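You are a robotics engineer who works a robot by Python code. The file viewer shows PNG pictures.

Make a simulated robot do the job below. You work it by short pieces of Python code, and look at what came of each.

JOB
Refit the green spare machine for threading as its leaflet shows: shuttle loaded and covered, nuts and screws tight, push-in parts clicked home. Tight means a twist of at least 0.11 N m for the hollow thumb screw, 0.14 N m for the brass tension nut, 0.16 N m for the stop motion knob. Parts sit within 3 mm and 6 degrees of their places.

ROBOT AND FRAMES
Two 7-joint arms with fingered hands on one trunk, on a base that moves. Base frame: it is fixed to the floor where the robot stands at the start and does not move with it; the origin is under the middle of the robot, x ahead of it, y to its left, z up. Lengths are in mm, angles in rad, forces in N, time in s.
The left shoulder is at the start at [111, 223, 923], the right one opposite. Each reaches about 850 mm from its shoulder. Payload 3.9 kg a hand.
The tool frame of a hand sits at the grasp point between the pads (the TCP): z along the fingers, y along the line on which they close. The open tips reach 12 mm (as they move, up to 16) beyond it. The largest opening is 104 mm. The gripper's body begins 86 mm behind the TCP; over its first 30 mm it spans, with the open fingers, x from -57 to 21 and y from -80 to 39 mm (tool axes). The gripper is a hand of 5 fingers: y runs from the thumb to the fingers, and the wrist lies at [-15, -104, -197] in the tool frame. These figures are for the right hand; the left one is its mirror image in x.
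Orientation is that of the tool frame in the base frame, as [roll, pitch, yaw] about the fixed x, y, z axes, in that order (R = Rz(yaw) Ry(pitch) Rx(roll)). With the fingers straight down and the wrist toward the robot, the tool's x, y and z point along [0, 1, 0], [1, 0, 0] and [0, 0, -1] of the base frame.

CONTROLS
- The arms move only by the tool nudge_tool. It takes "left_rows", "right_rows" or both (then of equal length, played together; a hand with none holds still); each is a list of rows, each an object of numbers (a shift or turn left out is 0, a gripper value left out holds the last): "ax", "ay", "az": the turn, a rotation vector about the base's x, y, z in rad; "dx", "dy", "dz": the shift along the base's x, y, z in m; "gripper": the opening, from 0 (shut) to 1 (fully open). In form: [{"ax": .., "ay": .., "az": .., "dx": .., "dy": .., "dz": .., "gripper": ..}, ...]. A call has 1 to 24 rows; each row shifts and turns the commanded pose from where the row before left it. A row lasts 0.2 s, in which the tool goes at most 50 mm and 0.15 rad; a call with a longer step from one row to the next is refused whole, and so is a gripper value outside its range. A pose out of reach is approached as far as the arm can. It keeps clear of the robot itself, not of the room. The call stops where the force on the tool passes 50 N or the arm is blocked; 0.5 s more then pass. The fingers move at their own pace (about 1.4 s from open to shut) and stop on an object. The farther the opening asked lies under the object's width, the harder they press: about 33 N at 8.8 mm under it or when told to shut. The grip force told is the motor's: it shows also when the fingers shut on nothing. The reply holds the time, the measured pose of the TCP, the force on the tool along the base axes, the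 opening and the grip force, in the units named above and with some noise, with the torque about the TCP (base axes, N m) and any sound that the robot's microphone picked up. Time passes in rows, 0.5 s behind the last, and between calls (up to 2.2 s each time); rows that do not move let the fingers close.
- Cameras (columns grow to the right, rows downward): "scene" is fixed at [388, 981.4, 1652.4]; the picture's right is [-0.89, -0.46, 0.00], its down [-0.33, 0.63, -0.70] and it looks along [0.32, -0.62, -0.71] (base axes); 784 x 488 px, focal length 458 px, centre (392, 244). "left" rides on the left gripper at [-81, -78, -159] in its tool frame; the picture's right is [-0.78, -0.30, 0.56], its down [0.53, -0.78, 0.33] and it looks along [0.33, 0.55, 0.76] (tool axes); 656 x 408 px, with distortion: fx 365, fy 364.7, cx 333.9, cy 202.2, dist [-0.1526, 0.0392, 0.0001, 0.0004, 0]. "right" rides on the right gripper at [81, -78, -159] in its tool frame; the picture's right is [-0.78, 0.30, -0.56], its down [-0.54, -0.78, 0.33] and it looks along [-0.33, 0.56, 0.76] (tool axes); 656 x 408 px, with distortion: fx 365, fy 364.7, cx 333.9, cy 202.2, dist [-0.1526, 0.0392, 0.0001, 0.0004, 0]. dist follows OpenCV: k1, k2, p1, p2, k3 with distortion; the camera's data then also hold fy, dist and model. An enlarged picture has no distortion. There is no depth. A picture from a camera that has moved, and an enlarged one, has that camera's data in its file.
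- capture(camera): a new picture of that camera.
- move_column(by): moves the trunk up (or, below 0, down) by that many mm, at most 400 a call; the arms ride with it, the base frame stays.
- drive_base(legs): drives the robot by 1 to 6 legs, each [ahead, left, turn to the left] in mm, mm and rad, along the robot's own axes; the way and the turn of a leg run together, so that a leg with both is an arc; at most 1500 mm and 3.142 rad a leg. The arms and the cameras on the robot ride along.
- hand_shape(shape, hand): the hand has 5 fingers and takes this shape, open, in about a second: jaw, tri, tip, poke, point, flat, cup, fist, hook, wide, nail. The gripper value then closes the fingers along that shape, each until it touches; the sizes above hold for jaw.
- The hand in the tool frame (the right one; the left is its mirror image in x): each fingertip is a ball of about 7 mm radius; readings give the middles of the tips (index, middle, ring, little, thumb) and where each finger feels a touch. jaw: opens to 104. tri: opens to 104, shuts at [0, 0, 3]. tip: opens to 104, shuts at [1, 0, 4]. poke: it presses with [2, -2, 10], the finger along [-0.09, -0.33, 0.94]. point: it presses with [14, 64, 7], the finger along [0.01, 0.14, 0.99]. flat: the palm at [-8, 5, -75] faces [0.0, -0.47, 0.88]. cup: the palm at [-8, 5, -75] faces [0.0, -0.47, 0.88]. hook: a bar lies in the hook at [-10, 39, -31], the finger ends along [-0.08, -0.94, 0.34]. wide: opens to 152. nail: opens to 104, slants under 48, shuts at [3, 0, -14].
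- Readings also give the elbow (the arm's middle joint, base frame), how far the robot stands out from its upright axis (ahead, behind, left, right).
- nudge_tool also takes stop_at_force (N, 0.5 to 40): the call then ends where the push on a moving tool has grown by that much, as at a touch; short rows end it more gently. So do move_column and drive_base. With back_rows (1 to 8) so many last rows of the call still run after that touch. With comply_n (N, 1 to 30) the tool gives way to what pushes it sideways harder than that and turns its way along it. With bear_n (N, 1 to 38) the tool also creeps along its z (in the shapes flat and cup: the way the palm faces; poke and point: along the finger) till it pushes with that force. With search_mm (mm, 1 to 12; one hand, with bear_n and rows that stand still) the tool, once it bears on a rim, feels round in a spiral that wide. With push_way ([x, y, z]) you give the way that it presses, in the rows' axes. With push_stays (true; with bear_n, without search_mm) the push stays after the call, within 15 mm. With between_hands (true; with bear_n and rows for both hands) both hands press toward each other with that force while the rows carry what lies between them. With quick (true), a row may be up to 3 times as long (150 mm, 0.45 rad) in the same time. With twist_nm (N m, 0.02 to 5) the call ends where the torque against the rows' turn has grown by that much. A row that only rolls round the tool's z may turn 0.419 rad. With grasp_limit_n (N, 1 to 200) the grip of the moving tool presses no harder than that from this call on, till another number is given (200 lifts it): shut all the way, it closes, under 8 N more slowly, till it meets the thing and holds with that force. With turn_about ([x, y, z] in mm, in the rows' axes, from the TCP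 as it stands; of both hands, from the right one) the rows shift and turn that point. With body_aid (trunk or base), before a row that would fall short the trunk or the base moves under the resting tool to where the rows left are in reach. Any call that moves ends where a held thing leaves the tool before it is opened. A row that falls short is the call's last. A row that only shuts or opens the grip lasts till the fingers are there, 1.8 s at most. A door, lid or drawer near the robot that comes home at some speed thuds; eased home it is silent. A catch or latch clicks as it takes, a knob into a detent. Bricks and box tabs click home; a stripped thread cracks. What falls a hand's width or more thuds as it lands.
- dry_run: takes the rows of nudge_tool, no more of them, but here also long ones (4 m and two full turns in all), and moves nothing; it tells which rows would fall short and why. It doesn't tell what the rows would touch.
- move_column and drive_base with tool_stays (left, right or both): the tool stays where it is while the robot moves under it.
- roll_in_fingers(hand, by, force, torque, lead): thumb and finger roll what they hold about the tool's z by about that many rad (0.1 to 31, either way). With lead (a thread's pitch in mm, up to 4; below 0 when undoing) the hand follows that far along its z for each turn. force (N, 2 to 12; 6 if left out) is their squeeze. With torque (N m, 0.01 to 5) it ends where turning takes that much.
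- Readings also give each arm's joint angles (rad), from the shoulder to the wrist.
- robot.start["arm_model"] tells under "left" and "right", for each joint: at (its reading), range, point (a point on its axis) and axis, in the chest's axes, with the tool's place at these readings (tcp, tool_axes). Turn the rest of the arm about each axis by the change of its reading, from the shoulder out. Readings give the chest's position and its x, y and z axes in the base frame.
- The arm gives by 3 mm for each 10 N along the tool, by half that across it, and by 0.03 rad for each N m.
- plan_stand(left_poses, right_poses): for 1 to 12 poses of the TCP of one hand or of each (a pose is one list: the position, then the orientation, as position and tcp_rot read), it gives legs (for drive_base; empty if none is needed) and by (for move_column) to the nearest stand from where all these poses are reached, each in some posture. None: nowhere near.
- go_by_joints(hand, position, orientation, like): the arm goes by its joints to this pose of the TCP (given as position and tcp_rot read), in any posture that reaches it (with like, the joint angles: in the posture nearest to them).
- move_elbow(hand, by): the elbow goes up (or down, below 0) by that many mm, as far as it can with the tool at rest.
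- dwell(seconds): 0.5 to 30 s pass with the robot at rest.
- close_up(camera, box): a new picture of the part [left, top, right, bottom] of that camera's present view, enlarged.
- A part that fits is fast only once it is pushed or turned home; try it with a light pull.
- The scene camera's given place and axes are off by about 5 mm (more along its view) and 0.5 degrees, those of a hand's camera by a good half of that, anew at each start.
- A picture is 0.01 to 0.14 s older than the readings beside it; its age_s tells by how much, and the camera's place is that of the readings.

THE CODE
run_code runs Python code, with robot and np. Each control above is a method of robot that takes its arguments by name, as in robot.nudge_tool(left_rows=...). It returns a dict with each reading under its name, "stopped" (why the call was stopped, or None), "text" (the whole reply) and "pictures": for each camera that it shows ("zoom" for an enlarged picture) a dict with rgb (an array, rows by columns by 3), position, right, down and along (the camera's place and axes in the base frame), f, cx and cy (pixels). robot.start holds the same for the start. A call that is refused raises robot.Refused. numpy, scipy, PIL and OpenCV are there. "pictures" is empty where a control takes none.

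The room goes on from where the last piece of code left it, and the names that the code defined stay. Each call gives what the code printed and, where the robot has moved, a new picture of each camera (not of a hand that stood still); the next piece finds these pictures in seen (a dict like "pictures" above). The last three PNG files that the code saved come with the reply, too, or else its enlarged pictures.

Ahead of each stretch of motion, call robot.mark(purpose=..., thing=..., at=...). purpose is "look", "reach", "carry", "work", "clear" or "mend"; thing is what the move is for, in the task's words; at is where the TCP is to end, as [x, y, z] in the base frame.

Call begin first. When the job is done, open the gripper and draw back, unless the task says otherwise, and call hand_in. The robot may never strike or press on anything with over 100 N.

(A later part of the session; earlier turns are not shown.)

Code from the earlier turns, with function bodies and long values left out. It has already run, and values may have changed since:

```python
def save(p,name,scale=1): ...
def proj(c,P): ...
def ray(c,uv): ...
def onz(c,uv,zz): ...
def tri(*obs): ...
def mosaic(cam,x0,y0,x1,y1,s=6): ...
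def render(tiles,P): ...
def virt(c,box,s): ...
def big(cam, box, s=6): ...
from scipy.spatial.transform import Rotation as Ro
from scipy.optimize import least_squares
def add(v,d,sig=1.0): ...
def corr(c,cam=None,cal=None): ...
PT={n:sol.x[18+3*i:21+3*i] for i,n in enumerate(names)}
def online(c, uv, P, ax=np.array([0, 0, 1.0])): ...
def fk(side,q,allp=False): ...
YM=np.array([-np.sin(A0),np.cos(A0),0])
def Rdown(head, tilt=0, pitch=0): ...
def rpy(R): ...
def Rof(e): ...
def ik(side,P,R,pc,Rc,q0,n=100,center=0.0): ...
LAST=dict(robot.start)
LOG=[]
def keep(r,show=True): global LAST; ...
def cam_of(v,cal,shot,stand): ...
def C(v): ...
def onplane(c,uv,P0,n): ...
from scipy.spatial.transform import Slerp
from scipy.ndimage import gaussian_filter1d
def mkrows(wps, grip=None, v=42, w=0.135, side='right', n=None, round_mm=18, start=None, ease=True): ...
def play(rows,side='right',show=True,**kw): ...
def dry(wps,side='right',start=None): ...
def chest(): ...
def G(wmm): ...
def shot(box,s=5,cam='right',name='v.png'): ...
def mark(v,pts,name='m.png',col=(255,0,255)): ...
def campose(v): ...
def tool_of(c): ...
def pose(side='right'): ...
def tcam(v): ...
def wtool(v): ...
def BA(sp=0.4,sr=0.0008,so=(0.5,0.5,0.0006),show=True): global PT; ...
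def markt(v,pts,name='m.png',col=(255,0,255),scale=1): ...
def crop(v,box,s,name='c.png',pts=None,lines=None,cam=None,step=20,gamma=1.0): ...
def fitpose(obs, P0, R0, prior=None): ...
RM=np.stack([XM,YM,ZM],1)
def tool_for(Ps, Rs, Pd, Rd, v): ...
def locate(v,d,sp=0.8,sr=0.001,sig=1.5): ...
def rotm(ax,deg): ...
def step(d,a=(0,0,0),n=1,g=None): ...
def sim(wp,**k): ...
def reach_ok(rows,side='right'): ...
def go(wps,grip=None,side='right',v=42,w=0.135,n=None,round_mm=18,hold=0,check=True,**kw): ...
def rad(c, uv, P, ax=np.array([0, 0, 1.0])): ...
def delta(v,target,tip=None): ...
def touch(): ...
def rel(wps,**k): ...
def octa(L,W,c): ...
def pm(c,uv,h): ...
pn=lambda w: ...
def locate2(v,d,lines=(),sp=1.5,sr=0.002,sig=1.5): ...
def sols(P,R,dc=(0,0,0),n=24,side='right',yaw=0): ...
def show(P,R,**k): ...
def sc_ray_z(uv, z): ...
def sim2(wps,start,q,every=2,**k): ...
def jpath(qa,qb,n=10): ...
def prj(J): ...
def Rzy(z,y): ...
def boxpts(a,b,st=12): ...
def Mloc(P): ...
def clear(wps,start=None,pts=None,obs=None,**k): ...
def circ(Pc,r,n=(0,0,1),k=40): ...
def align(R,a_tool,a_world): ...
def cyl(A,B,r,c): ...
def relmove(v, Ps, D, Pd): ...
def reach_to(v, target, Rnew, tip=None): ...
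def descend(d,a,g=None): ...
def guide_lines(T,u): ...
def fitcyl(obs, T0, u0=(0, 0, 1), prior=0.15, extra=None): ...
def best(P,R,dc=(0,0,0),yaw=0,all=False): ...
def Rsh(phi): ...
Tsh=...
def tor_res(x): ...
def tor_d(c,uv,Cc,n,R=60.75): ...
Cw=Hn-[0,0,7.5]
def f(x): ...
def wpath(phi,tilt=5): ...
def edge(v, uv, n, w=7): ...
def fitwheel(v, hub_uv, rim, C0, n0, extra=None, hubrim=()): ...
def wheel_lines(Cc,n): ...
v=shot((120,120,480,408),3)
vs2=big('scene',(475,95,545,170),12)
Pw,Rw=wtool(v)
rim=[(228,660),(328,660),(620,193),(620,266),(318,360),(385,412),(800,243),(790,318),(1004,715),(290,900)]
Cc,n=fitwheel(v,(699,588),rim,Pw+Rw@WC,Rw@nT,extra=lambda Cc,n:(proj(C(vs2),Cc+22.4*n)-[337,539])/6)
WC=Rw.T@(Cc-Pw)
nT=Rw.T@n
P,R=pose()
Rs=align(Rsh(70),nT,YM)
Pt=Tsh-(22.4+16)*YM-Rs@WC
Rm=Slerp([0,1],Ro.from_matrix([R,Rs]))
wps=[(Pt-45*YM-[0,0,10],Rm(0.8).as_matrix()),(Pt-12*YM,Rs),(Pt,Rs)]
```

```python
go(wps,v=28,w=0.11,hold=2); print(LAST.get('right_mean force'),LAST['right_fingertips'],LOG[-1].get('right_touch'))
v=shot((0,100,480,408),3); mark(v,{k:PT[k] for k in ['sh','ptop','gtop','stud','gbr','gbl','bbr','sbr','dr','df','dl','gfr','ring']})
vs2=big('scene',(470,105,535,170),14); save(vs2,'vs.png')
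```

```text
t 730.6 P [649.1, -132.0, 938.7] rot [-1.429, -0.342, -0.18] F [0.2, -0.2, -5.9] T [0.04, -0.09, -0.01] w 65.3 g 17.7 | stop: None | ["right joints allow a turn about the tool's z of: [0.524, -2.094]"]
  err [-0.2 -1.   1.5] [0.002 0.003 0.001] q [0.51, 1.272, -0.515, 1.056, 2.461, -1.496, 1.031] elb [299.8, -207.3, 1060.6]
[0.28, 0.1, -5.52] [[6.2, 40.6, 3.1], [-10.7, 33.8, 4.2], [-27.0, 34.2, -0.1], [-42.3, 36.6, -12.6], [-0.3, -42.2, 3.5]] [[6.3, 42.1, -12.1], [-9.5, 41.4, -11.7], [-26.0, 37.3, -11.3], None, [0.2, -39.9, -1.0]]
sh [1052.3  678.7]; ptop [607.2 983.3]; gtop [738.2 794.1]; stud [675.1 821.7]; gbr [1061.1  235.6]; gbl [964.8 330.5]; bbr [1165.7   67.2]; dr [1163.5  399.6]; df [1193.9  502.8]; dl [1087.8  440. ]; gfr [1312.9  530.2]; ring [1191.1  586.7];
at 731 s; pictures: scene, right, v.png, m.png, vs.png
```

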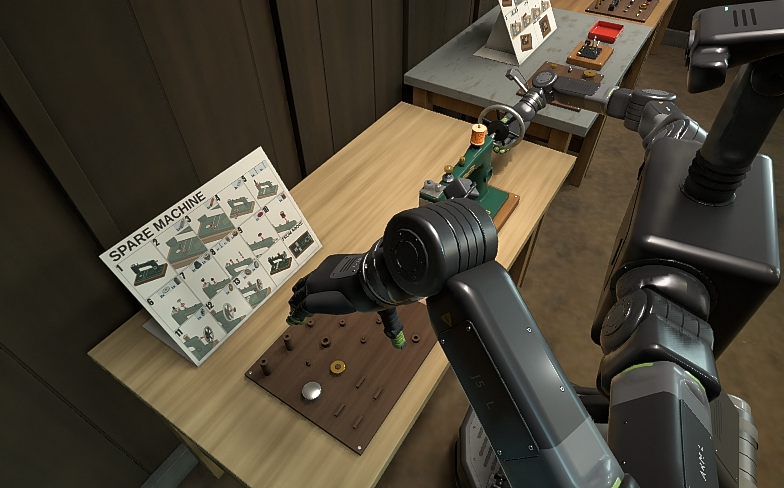

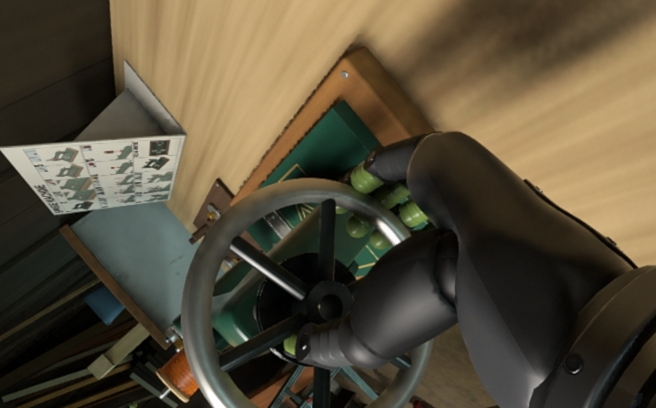

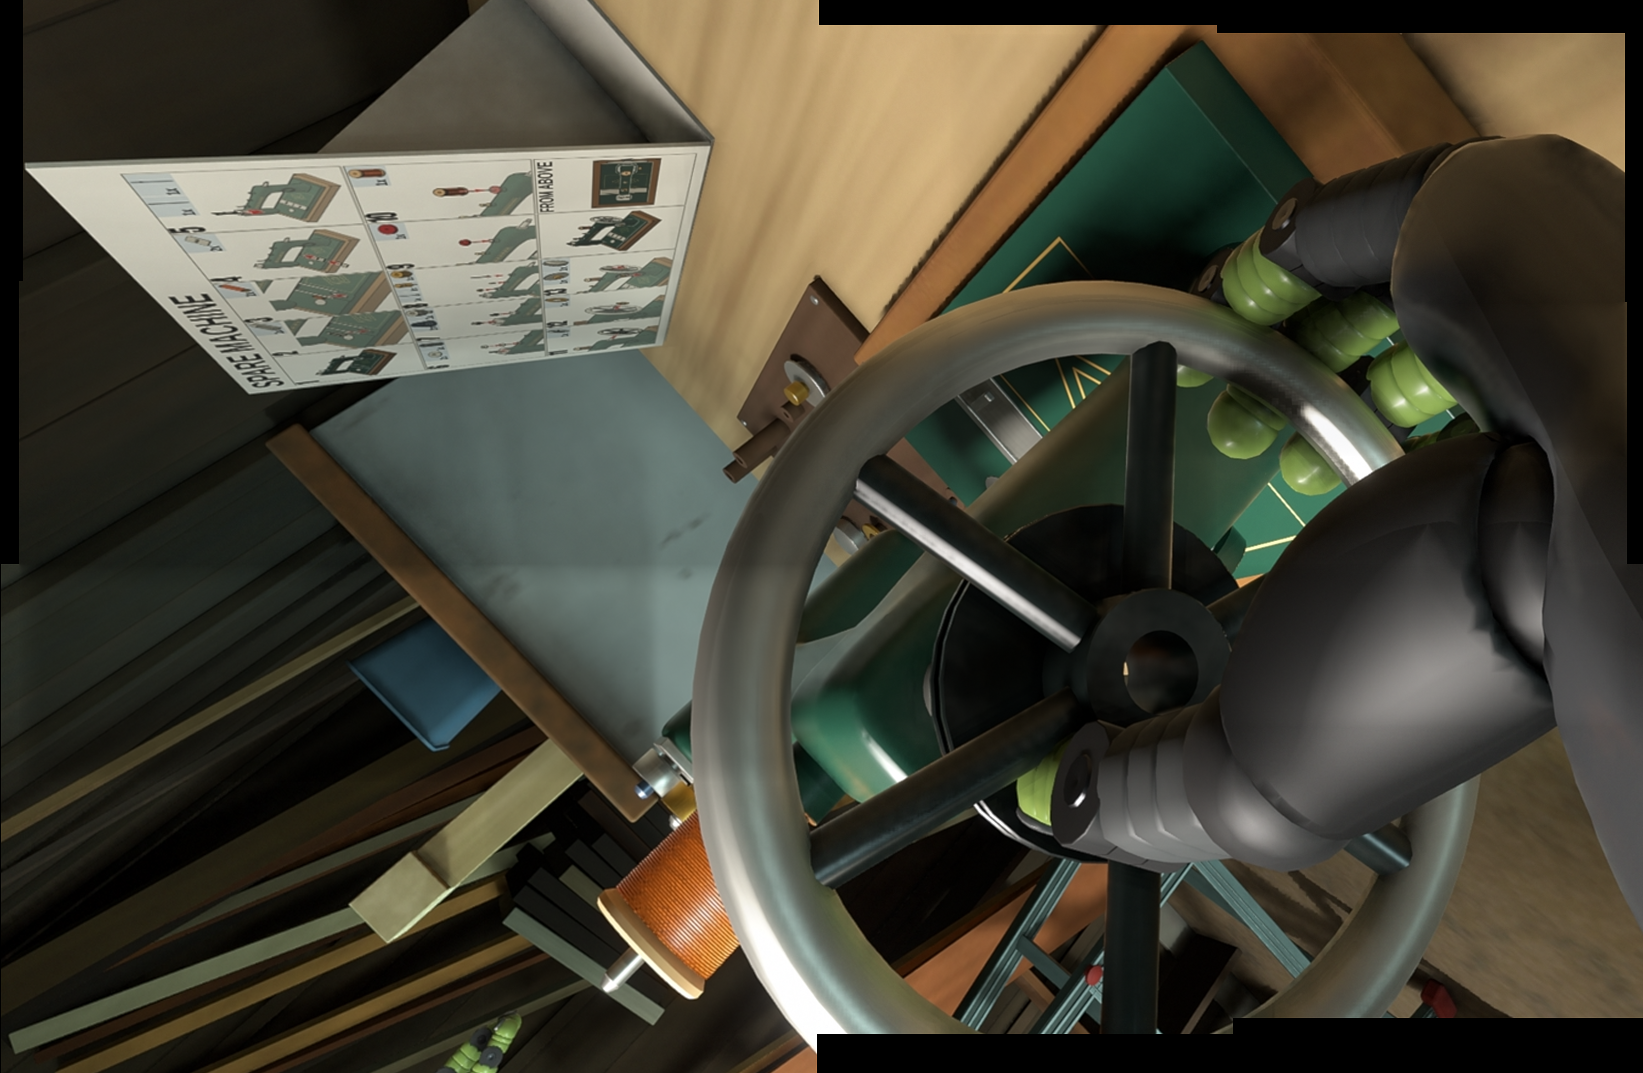

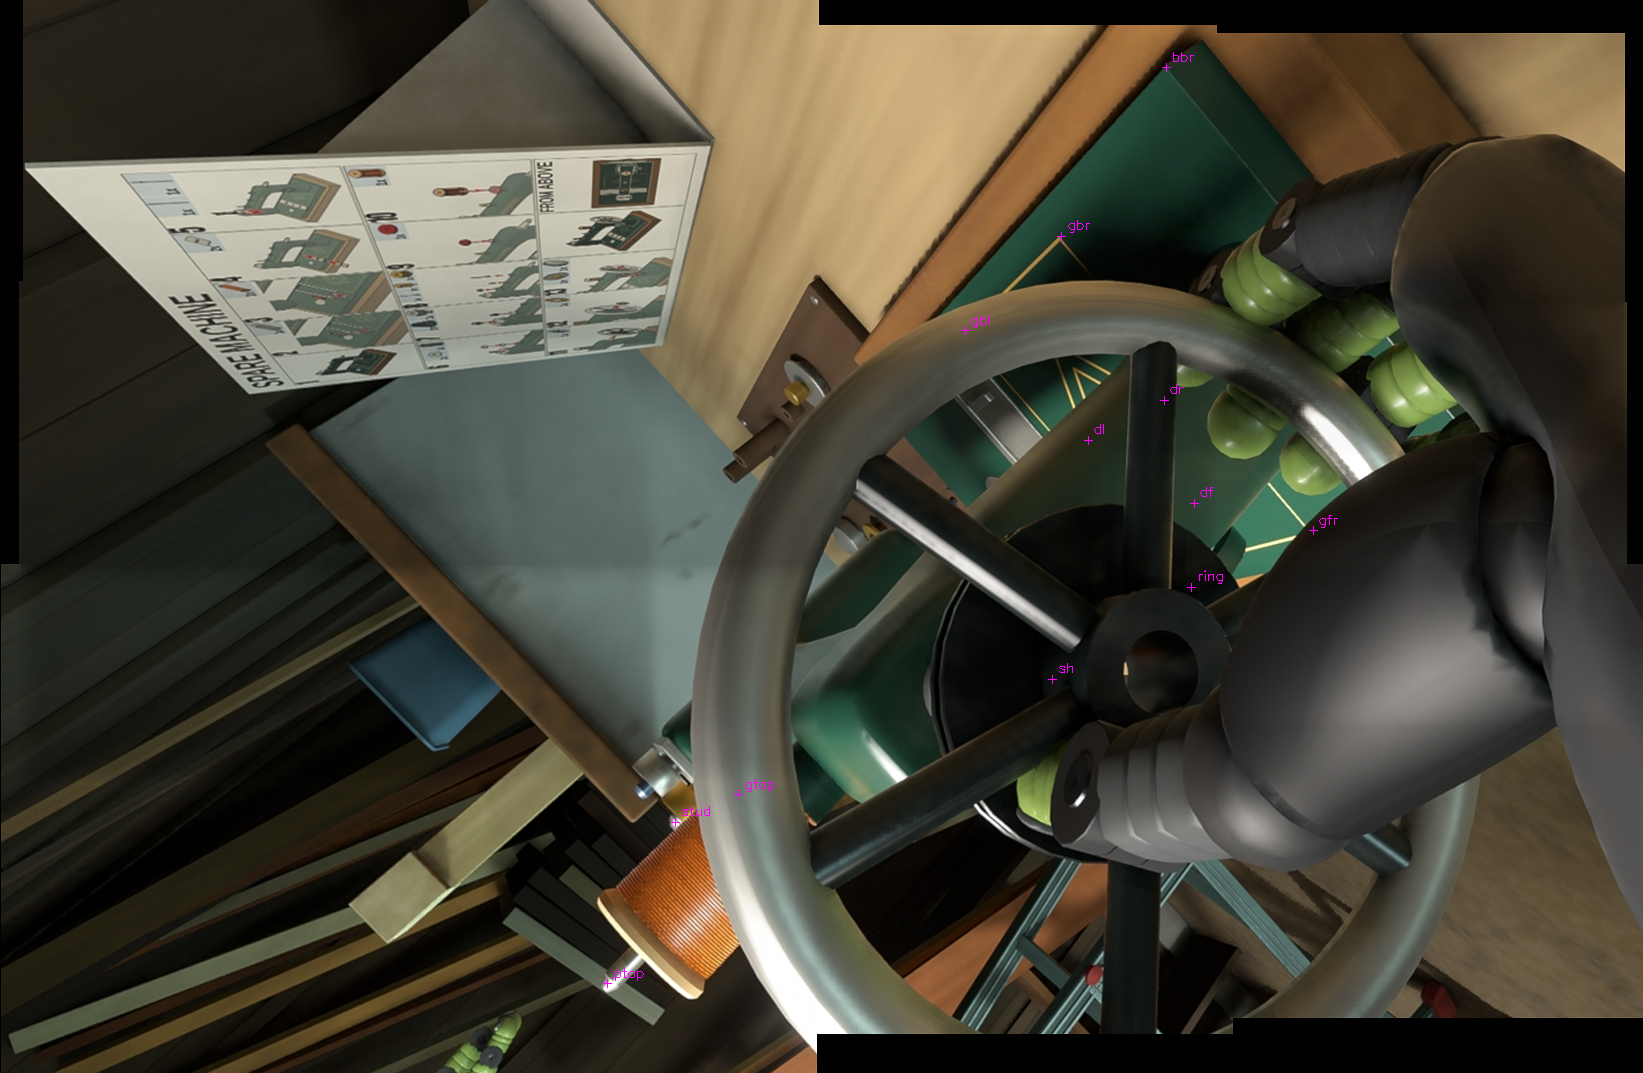

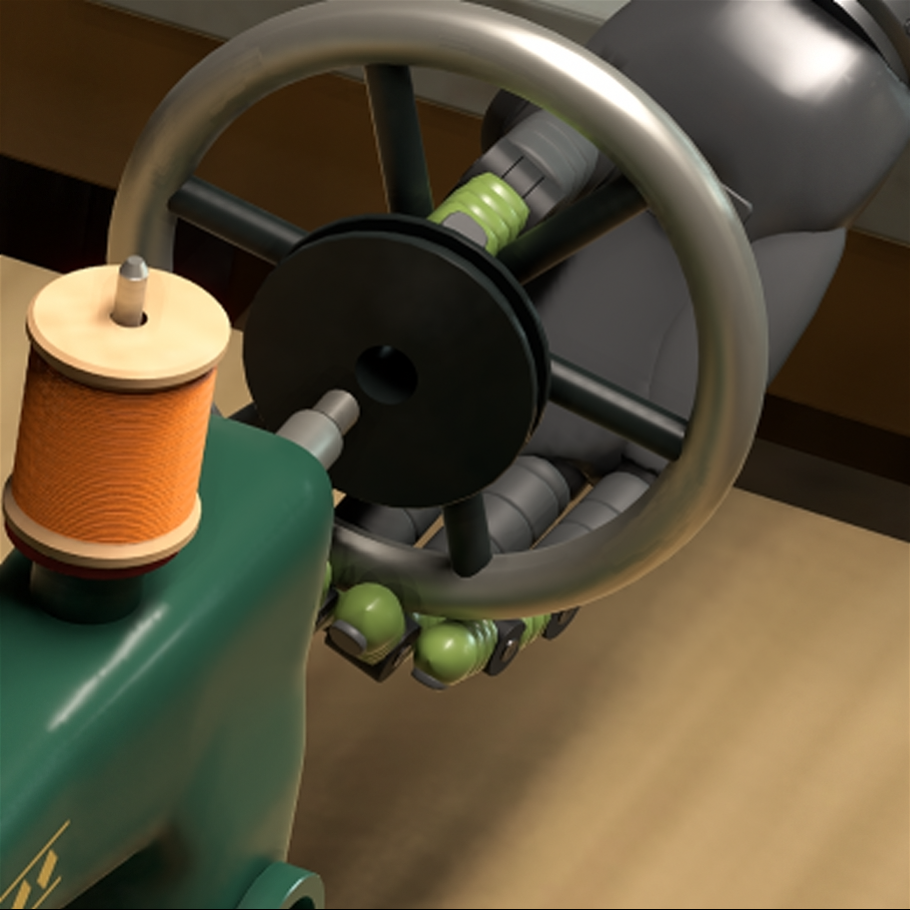

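```python
locate2(v,{'bbr':(1167,66),'gbr':(1060,238),'ptop':(606,988),'pt':(642,795),'tbr':(815,301),'cover':(793,395)},sp=2,sr=0.003)
Pw,Rw=wtool(v); cs=C(vs2)
hc=np.array([1161,671.]); rim0=[(690,730),(790,720),(1090,281),(1090,352),(800,430),(852,490),(1270,327),(1262,405),(1475,790),(760,985),(850,920)]
rim=[edge(v,uv,np.array(uv)-[1110,700],6) for uv in rim0]
rimS=[edge(vs2,uv,np.array(uv)-[435,305],6) for uv in [(768,360),(700,355),(110,230),(174,230),(480,616),(400,64),(690,530),(640,500),(640,92),(600,150),(200,62)]]
def ex(Cc,n): return np.r_[(proj(cs,Cc+22.4*n)-[386,374])/1.5,[(tor_d(cs,uv,Cc,n)-6.3)/0.3 for uv in rimS]]
Cc,n=fitwheel(v,hc,rim,Pw+Rw@WC,YM,extra=ex)
Bf=Cc+22.4*n; print('bore',(RM.T@(Bf-Tsh)).round(2),'axis',(RM.T@n).round(3))
L=wheel_lines(Cc,n)+[circ(Tsh+1.2*YM,4,YM),circ(Tsh+13.7*YM,6,YM),circ(Tsh+44.8*YM,11,YM)]
crop(vs2,(90,0,790,640),1.6 if 0 else 2,'c1.png',lines=L,step=100); crop(v,(680,270,1490,1030),1,'c2.png',lines=L,step=100,gamma=0.7);
```

```text
shot [ 0.2654 -0.1901  1.1014  0.0005 -0.0016  0.0011] res px [-0.9  1.4  1.6 -1.6  0.4 -0.4 -1.2  1.1  0.1 -1.8 -0.   1. ]
C [ 636.8 -135.8  959.9] n [ 0.057  0.997 -0.043] | tool [ -2.2 -23.4  -4.8] [-0.13   0.141  0.981] res [ 0.7  0.5  1.7 -0.3  1.1 -0.1  1.6 -1.1  2.1  0.5 -1.1  1.5  0.  -2.2 -0.6  2.9 -1.7 -0.6  1.9  2.1  1.1 -3.4 -2.4  0.9  0.4 -1. ]
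bore [ -1.16 -15.6   -1.84] axis [-0.039  0.998 -0.043]
at 731 s; pictures: c1.png, c2.png
```

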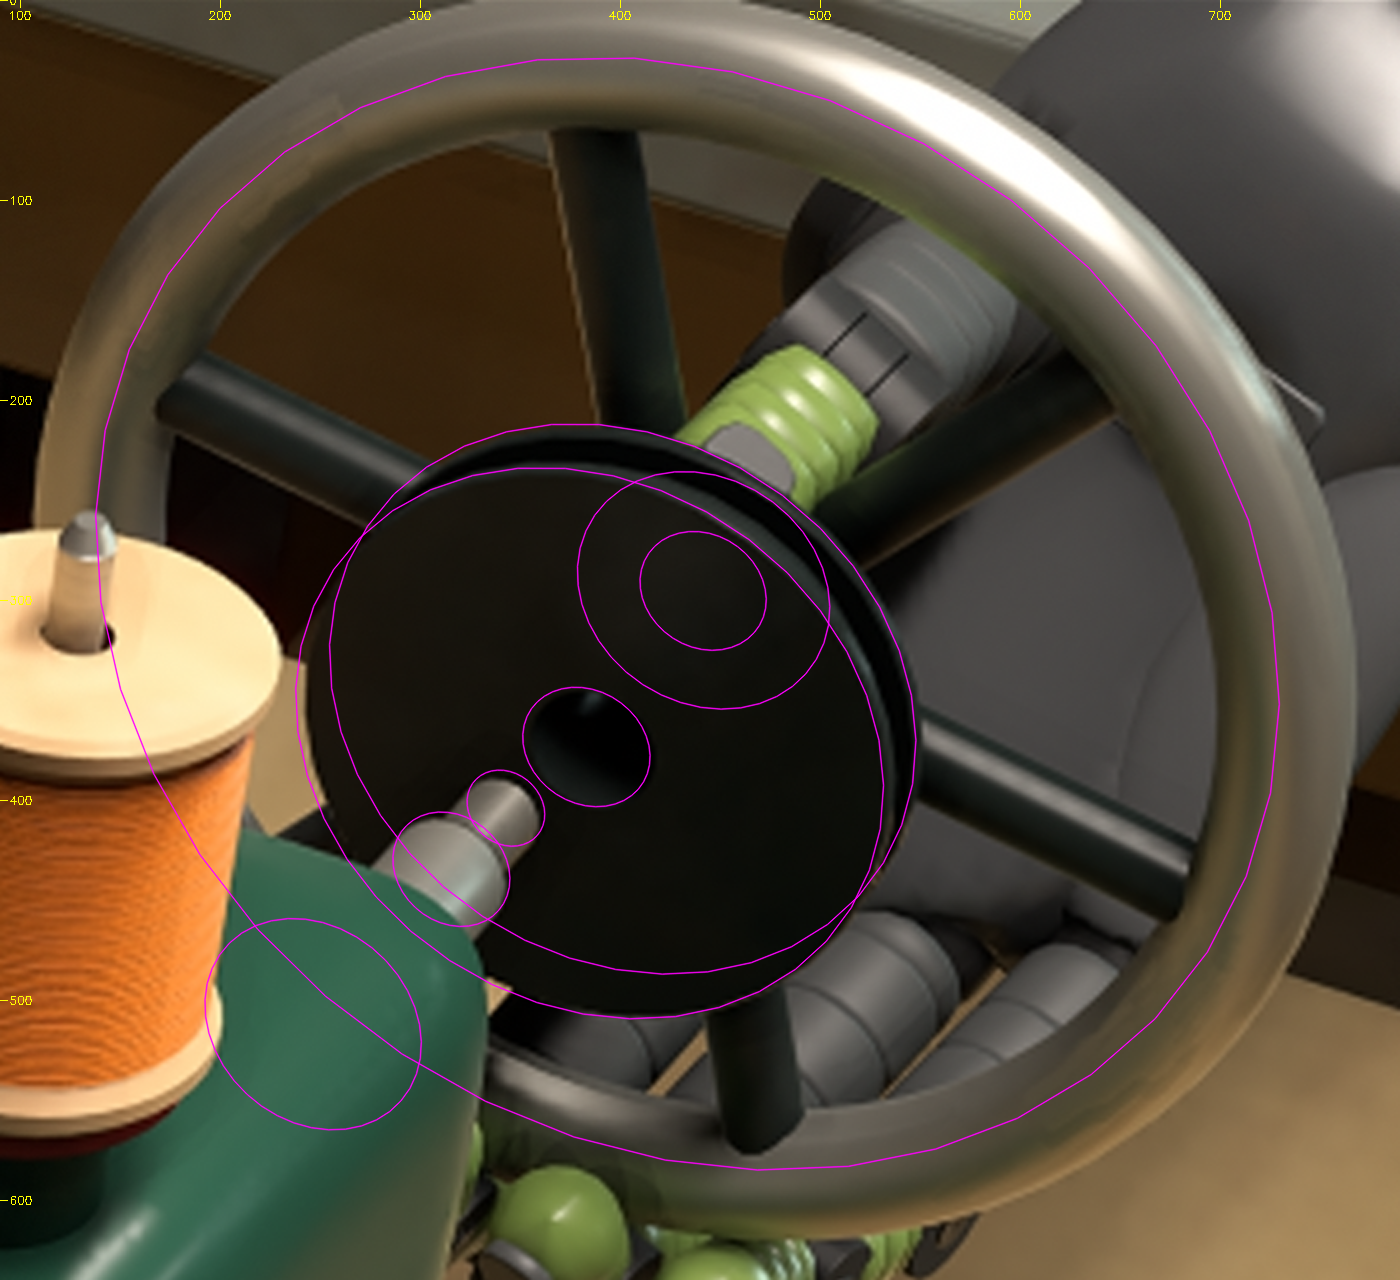

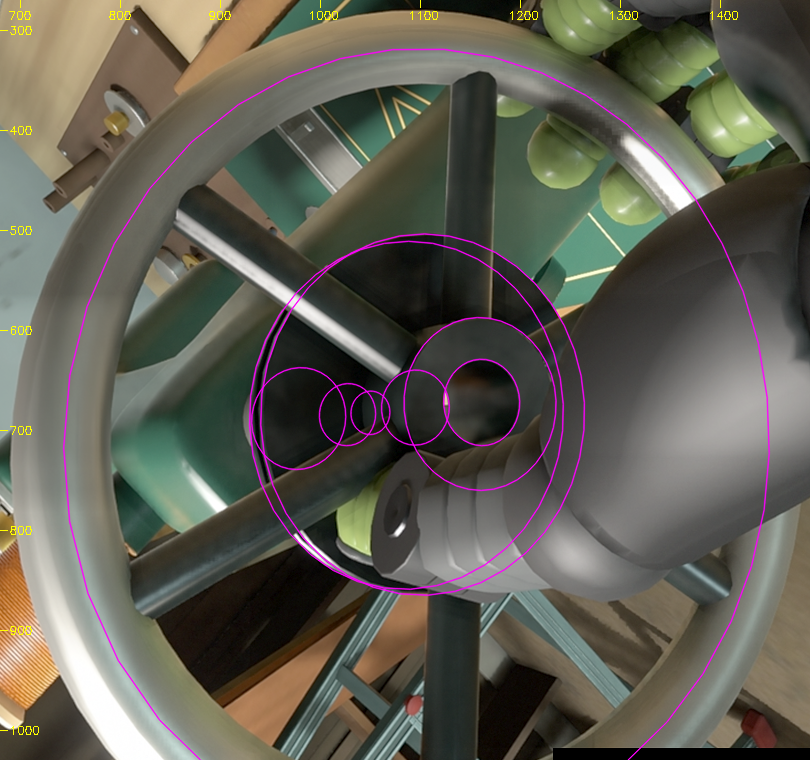

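```python
Tsh=Tsh+1.2*YM; PT['sh']=Tsh.copy()
D=Ro.from_rotvec(np.cross(n,YM)).as_matrix()
d,a=relmove(v,Bf,D,Tsh-6*YM); print(d.round(2),a.round(3))
play(step(d,a,n=2)+step(14*YM,n=3)+[{}]*2,stop_at_force=4); print(LAST.get('right_mean force'))
v=shot((0,100,480,408),3); mark(v,{k:PT[k] for k in ['sh','ptop','pt','gbr','bbr','tbr','cover']})
vs2=big('scene',(470,105,535,170),14); save(vs2,'vs.png')
```

```text
[ 1.65 11.12  1.2 ] [ 0.043 -0.004 -0.039]
t 732.2 P [652.5, -106.6, 941.3] rot [-1.384, -0.341, -0.234] F [0.2, 0.2, -5.7] T [0.02, -0.06, 0.0] w 65.3 g 18.0 | stop: None | ["right joints allow a turn about the tool's z of: [0.698, -2.443]"]
[0.64, 0.37, -5.34]
sh [1119.2  674.6]; ptop [658.5 996.4]; pt [705.4 794.5]; gbr [1124.6  211.5]; bbr [1233.8   19.6]; tbr [876.7 292.7]; cover [856.8 392.1];
at 732 s; pictures: scene, right, v.png, m.png, vs.png
```

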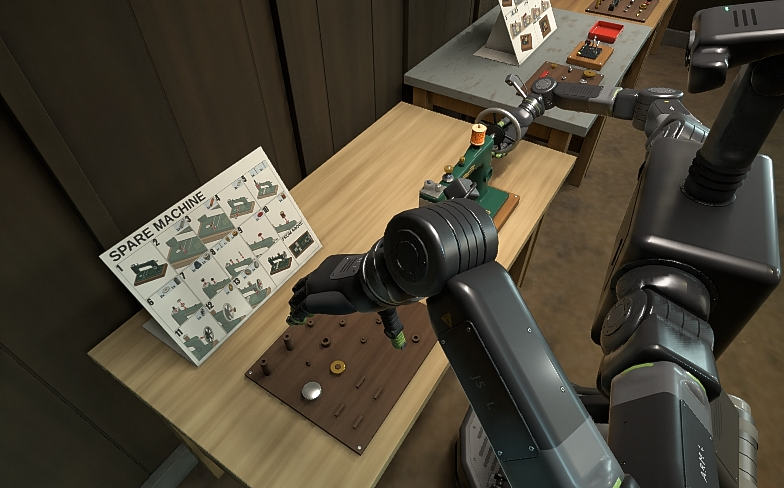

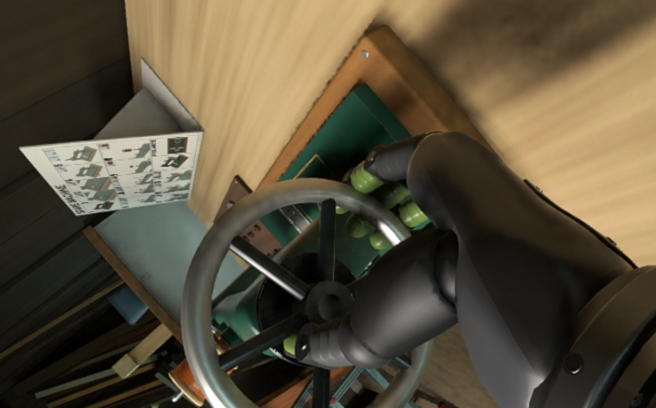

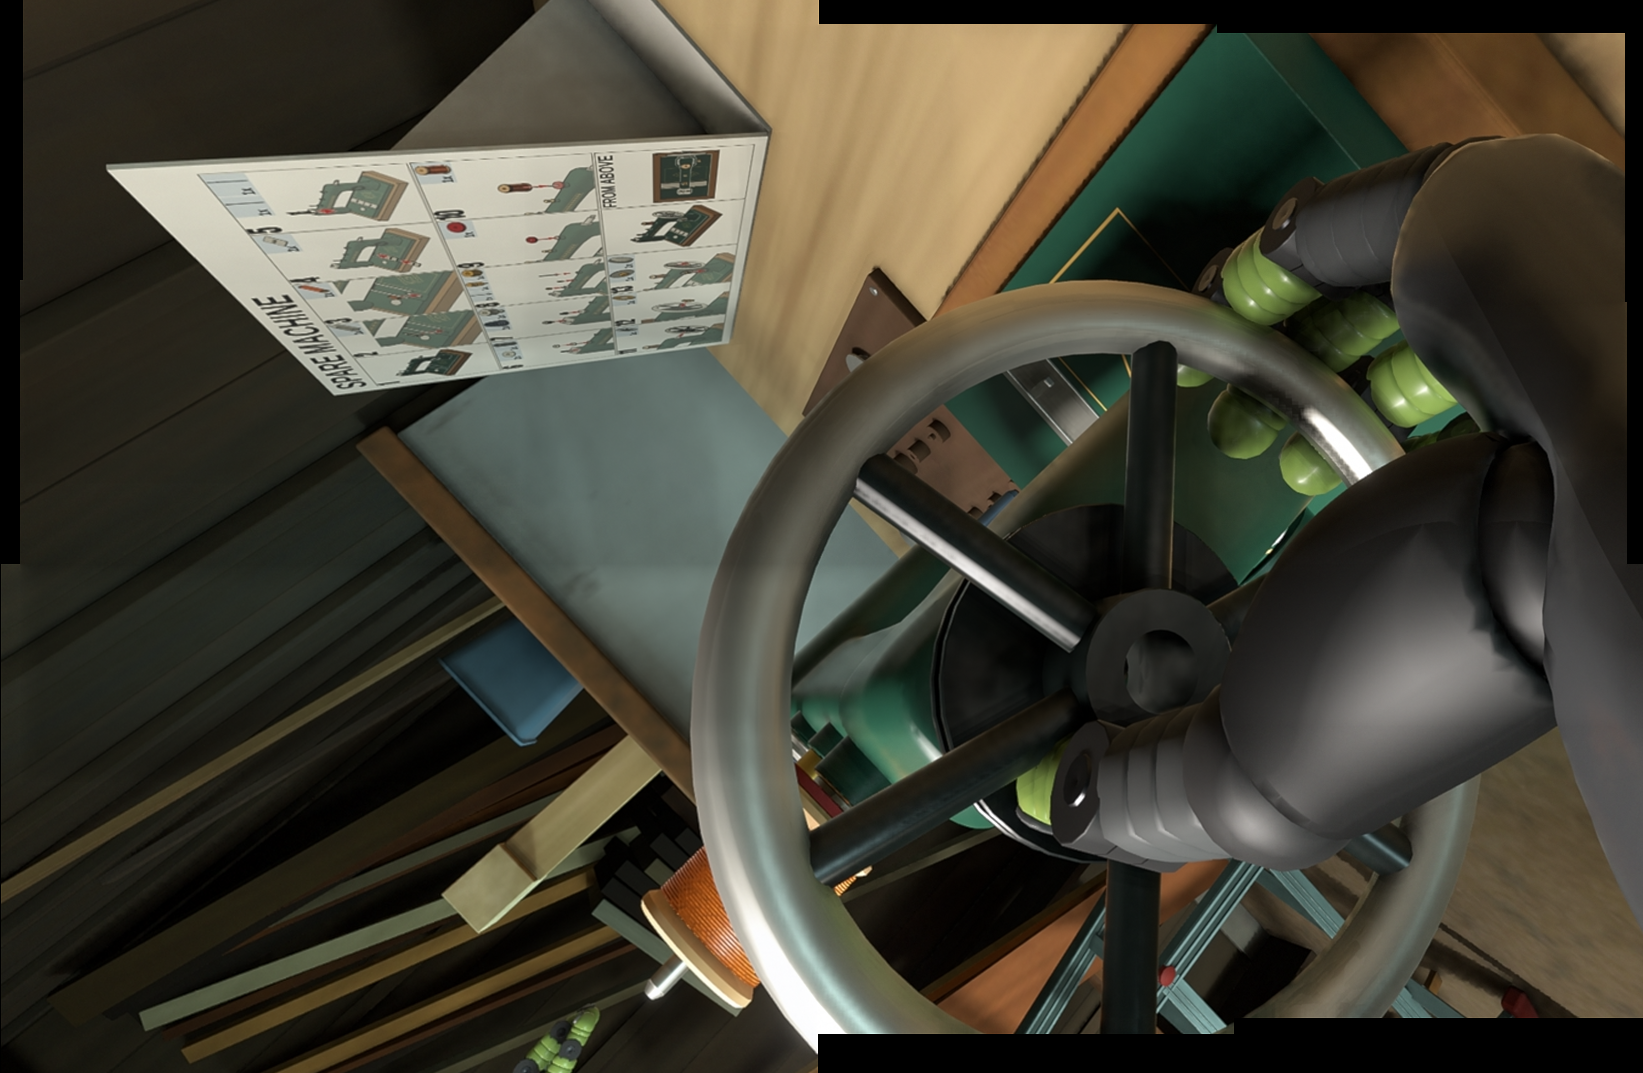

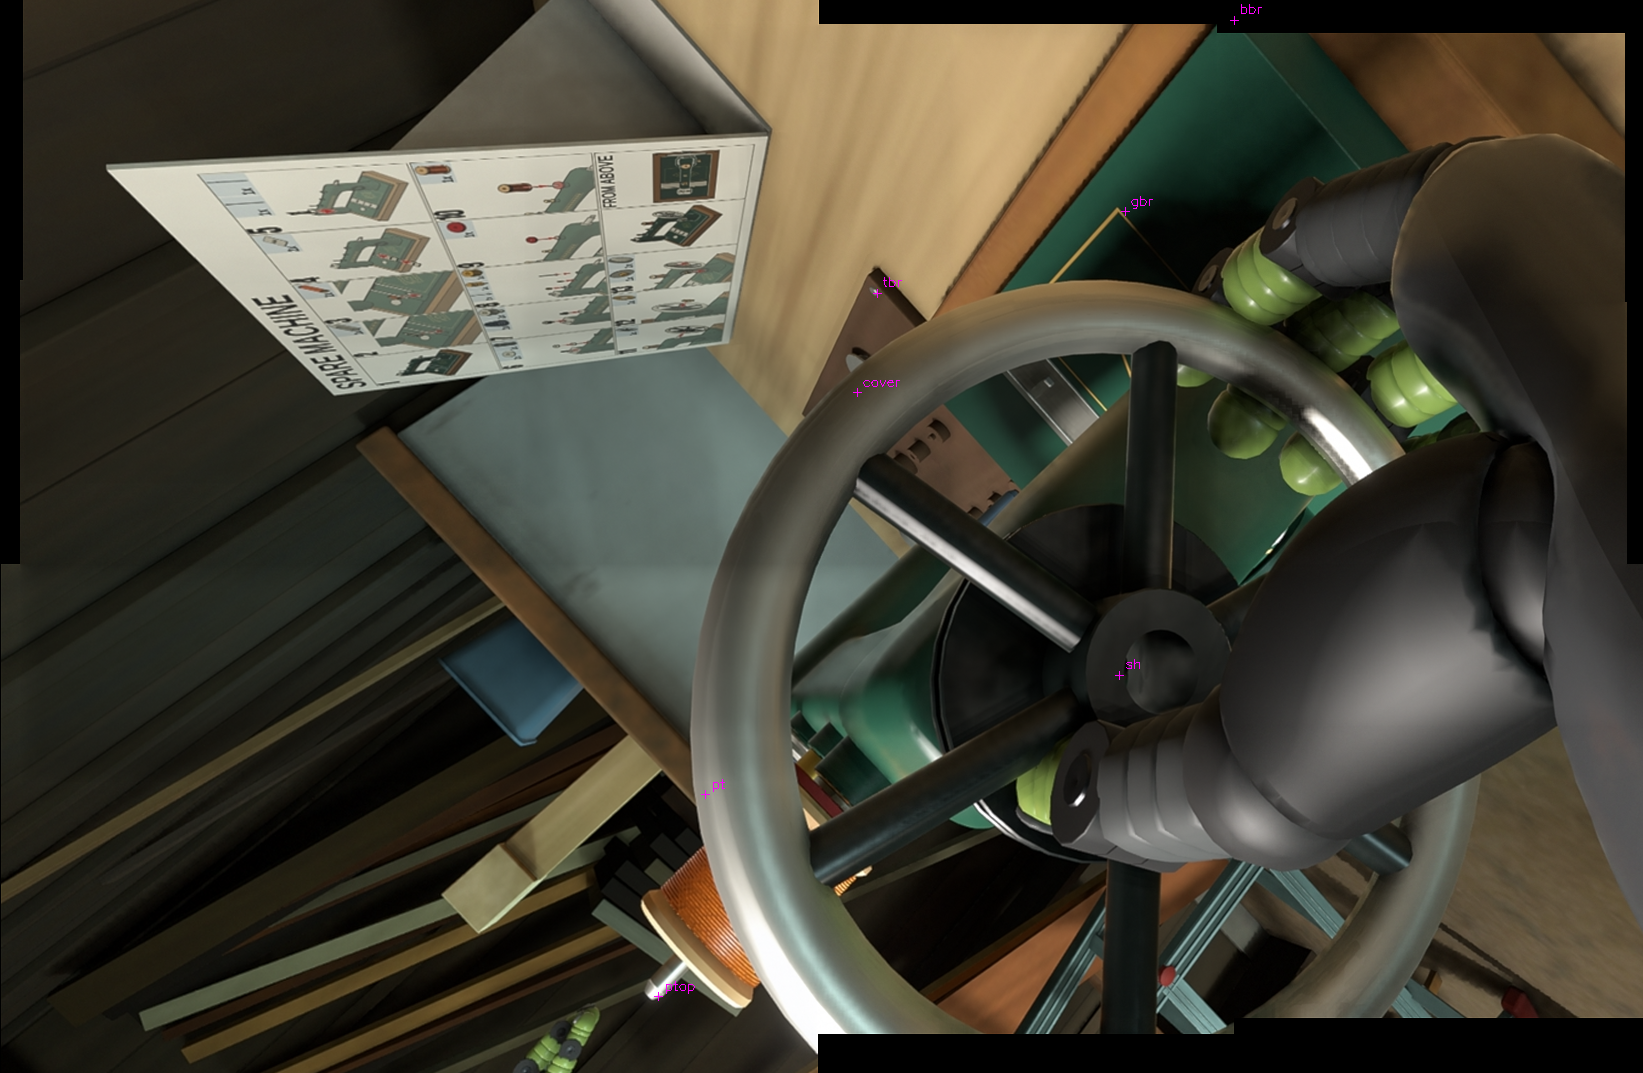

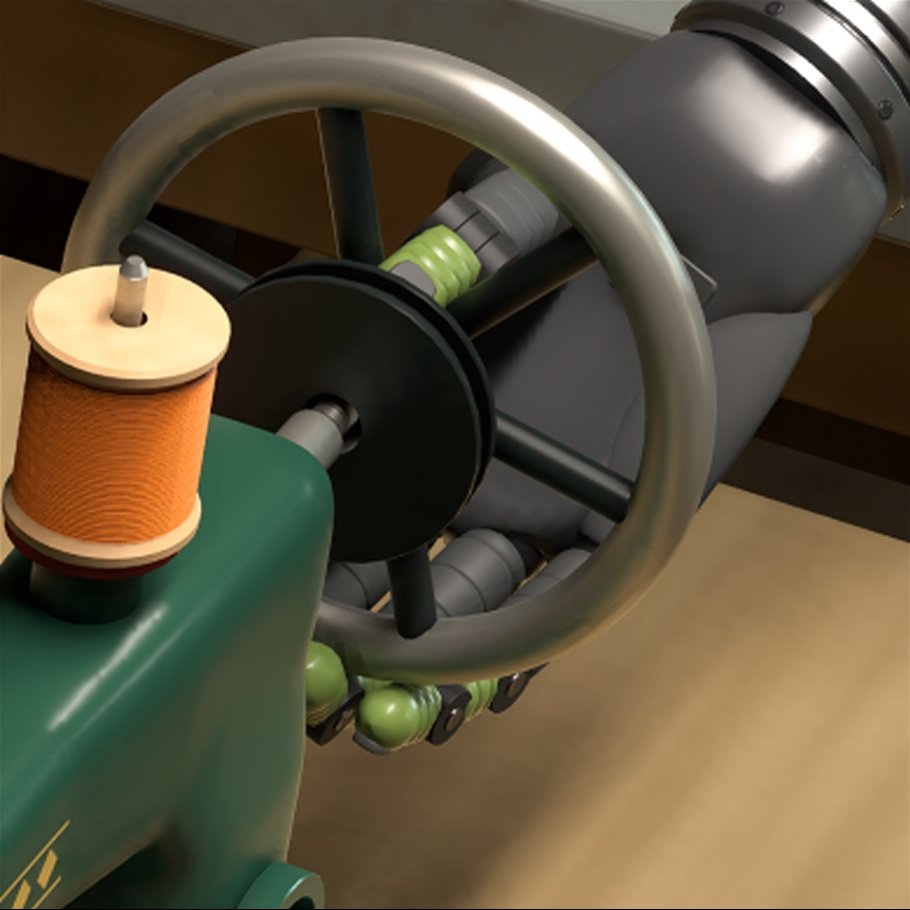

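```python
import inspect
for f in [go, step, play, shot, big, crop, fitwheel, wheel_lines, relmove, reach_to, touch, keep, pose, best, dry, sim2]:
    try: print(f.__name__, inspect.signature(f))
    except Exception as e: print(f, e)
print(pose())
vs2=big('scene',(470,105,535,170),14)
vr2=shot((0,0,656,408),2,'right','vr2')
```

```text
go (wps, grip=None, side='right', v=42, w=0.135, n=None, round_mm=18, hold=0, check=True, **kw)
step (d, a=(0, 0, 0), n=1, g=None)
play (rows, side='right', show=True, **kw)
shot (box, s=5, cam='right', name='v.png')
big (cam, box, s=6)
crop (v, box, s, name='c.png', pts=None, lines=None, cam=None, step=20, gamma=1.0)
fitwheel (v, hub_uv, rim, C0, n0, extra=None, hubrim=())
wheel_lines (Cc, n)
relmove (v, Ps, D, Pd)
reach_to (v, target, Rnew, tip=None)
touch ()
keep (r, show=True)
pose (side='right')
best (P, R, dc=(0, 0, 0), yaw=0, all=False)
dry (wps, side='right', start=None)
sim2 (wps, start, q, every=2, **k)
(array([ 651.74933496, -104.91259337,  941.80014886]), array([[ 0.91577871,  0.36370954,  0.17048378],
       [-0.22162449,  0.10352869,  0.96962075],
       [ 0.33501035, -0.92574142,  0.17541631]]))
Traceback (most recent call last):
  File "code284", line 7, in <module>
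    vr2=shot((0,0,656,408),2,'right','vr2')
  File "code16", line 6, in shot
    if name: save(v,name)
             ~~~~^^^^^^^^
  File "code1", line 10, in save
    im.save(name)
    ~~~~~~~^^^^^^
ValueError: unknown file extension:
at 732 s; pictures: 2804_zoom.png, 2805_zoom.png, 2806_zoom.png
```

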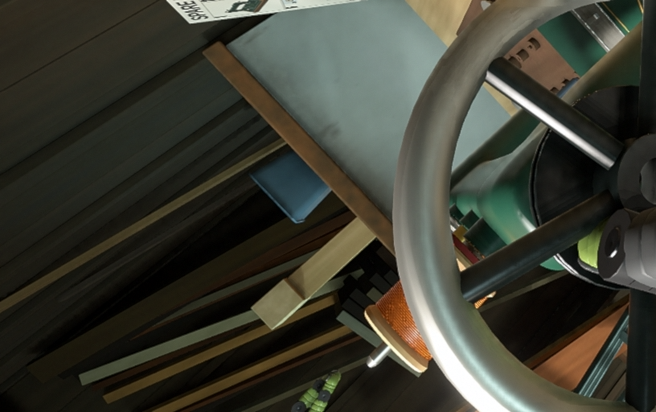

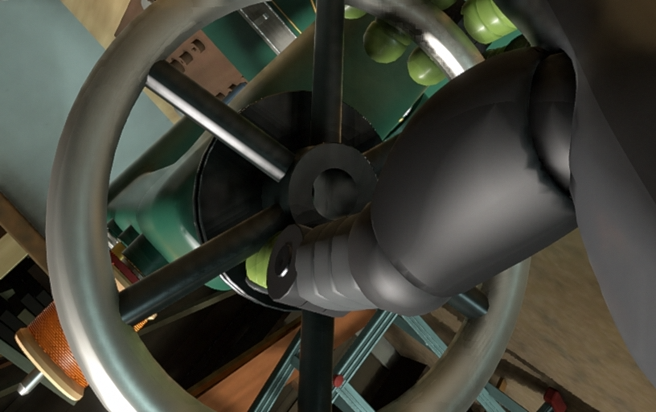

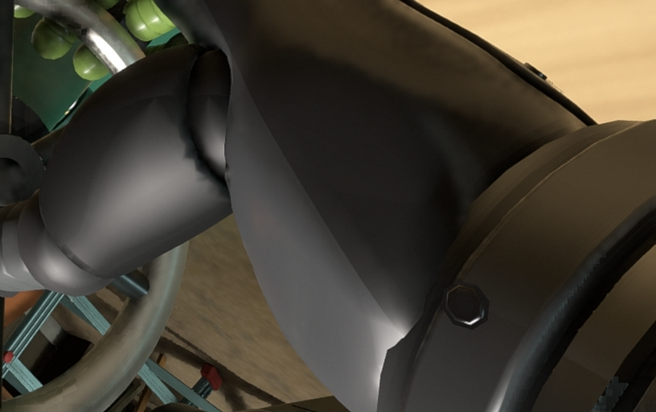

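```python
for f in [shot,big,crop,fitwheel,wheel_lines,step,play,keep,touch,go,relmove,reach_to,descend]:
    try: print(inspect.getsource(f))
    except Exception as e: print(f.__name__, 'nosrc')
vs2=big('scene',(470,105,535,170),14)
print(type(vs2), vs2.keys() if hasattr(vs2,'keys') else '')
save(vs2,'vs2.png')
```

```text
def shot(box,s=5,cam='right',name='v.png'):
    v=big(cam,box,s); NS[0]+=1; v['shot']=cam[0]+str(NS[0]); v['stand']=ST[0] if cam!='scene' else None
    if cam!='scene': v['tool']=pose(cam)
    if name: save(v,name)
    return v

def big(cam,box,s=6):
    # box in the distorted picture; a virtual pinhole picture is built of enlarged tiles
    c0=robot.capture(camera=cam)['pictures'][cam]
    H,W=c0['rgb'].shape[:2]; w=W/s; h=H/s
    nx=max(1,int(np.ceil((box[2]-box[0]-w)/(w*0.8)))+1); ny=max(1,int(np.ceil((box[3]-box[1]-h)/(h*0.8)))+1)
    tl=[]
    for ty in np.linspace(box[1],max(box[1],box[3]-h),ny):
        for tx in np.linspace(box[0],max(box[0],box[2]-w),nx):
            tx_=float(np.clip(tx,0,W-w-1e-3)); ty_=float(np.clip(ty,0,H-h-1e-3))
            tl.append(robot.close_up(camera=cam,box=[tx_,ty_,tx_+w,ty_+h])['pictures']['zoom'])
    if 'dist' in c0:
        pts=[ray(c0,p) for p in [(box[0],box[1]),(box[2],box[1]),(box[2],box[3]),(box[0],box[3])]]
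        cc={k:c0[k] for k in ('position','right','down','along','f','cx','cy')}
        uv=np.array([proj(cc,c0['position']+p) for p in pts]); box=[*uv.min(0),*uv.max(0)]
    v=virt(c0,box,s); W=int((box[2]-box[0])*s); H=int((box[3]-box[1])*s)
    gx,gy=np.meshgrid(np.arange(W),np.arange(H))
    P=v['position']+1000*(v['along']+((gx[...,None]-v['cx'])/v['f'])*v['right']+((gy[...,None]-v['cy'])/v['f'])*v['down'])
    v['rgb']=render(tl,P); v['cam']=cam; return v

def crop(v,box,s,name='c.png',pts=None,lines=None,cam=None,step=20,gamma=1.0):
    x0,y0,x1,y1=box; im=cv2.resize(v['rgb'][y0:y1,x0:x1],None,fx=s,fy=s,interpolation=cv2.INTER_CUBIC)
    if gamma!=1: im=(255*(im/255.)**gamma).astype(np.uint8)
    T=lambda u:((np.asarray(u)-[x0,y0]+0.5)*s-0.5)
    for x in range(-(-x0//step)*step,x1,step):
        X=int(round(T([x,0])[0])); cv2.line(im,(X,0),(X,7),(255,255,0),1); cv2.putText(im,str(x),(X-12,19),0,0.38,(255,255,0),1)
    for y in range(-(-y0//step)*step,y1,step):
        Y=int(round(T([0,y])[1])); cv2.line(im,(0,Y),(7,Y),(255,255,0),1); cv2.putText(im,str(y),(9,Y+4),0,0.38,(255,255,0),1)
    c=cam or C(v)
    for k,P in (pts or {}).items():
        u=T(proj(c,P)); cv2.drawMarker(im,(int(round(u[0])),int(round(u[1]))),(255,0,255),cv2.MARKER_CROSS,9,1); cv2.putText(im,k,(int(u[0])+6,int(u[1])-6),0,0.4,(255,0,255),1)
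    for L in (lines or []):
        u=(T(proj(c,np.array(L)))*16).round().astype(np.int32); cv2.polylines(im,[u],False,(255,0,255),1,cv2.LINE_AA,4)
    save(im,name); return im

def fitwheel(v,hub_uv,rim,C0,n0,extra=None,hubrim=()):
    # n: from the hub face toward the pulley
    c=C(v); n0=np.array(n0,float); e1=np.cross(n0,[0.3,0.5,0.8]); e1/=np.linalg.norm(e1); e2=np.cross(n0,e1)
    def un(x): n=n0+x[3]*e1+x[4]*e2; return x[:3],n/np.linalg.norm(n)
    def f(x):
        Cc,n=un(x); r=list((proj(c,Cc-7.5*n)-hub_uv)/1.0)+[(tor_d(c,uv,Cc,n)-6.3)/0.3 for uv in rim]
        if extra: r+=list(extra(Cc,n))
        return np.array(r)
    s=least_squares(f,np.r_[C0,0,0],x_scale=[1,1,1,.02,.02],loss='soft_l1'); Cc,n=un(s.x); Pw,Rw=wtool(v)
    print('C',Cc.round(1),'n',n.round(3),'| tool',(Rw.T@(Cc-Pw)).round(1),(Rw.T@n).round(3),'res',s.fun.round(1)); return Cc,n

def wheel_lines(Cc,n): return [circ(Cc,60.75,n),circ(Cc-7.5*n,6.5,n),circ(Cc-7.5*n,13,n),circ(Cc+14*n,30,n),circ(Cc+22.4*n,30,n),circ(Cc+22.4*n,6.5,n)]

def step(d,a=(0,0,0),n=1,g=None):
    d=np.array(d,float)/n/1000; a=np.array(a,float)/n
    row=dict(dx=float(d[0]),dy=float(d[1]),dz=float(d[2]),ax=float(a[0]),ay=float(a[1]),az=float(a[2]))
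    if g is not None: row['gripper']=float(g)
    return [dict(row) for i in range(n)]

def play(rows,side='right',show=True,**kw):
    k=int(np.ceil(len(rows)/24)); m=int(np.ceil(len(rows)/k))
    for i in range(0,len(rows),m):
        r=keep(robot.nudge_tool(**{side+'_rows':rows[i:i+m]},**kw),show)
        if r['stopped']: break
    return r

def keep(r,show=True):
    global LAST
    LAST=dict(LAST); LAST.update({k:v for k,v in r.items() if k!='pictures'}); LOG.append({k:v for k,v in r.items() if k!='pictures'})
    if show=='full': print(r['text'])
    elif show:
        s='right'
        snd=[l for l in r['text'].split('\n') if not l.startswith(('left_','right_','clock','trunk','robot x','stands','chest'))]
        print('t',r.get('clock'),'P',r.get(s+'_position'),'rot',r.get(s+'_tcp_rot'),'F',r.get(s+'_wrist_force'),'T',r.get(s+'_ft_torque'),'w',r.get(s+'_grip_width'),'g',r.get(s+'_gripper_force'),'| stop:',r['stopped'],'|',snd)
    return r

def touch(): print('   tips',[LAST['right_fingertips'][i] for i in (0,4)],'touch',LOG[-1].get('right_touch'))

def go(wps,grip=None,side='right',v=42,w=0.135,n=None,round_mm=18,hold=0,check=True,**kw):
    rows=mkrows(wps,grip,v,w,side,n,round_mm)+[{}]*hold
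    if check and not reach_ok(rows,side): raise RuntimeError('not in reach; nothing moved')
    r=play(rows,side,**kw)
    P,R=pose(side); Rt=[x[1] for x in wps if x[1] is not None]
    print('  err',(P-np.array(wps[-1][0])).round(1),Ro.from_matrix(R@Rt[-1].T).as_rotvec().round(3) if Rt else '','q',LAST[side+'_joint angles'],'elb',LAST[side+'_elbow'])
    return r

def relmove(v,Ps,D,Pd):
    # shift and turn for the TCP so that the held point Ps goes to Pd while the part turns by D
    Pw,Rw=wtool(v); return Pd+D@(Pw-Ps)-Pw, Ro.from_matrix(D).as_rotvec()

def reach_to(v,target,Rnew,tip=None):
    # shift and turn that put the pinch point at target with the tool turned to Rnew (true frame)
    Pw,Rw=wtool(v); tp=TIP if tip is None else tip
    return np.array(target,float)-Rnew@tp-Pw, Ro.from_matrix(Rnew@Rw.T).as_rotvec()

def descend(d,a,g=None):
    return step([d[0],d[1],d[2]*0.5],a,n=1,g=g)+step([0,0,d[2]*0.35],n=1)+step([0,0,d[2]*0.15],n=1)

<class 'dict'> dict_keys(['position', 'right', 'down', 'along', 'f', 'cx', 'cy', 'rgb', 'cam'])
at 732 s; pictures: vs2.png
```

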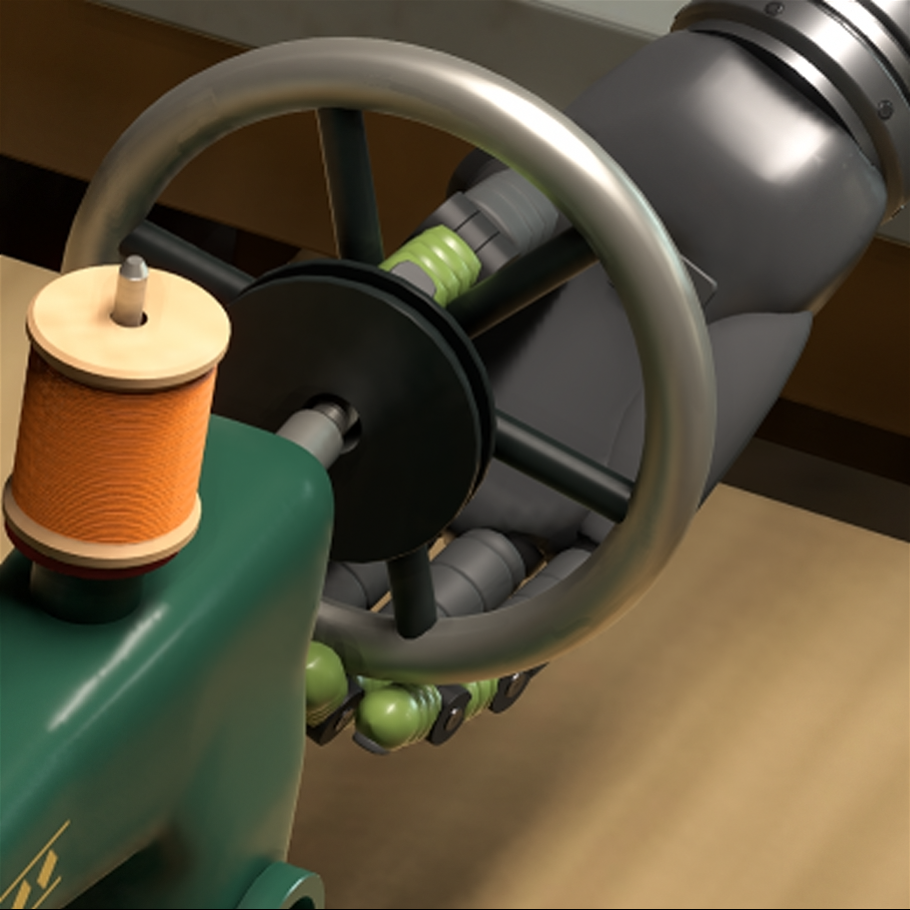

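```python
Tsh=np.array(PT['sh'],float); print(Tsh)
L=[circ(Tsh,4,YM),circ(Tsh+12*YM,4,YM),circ(Tsh+13.7*YM,6,YM),circ(Tsh+30*YM,6,YM),circ(Tsh+8*YM,6.5,YM),circ(Tsh+8*YM,30,YM)]
crop(vs2,(220,240,520,580),3,'c.png',lines=L,gamma=0.6)
crop(vs2,(270,370,400,480),7,'c2.png',gamma=0.5)
print(LAST['right_wrist_force'],LAST['right_ft_torque'],LAST['right_fingertips'])
```

```text
[640.86150477 -96.84541059 960.75726842]
[0.2, 0.2, -5.7] [0.02, -0.06, 0.0] [[6.2, 40.6, 3.1], [-10.7, 33.8, 4.2], [-27.0, 34.2, -0.1], [-42.3, 36.6, -12.6], [-0.3, -42.2, 3.5]]
at 732 s; pictures: c.png, c2.png
```

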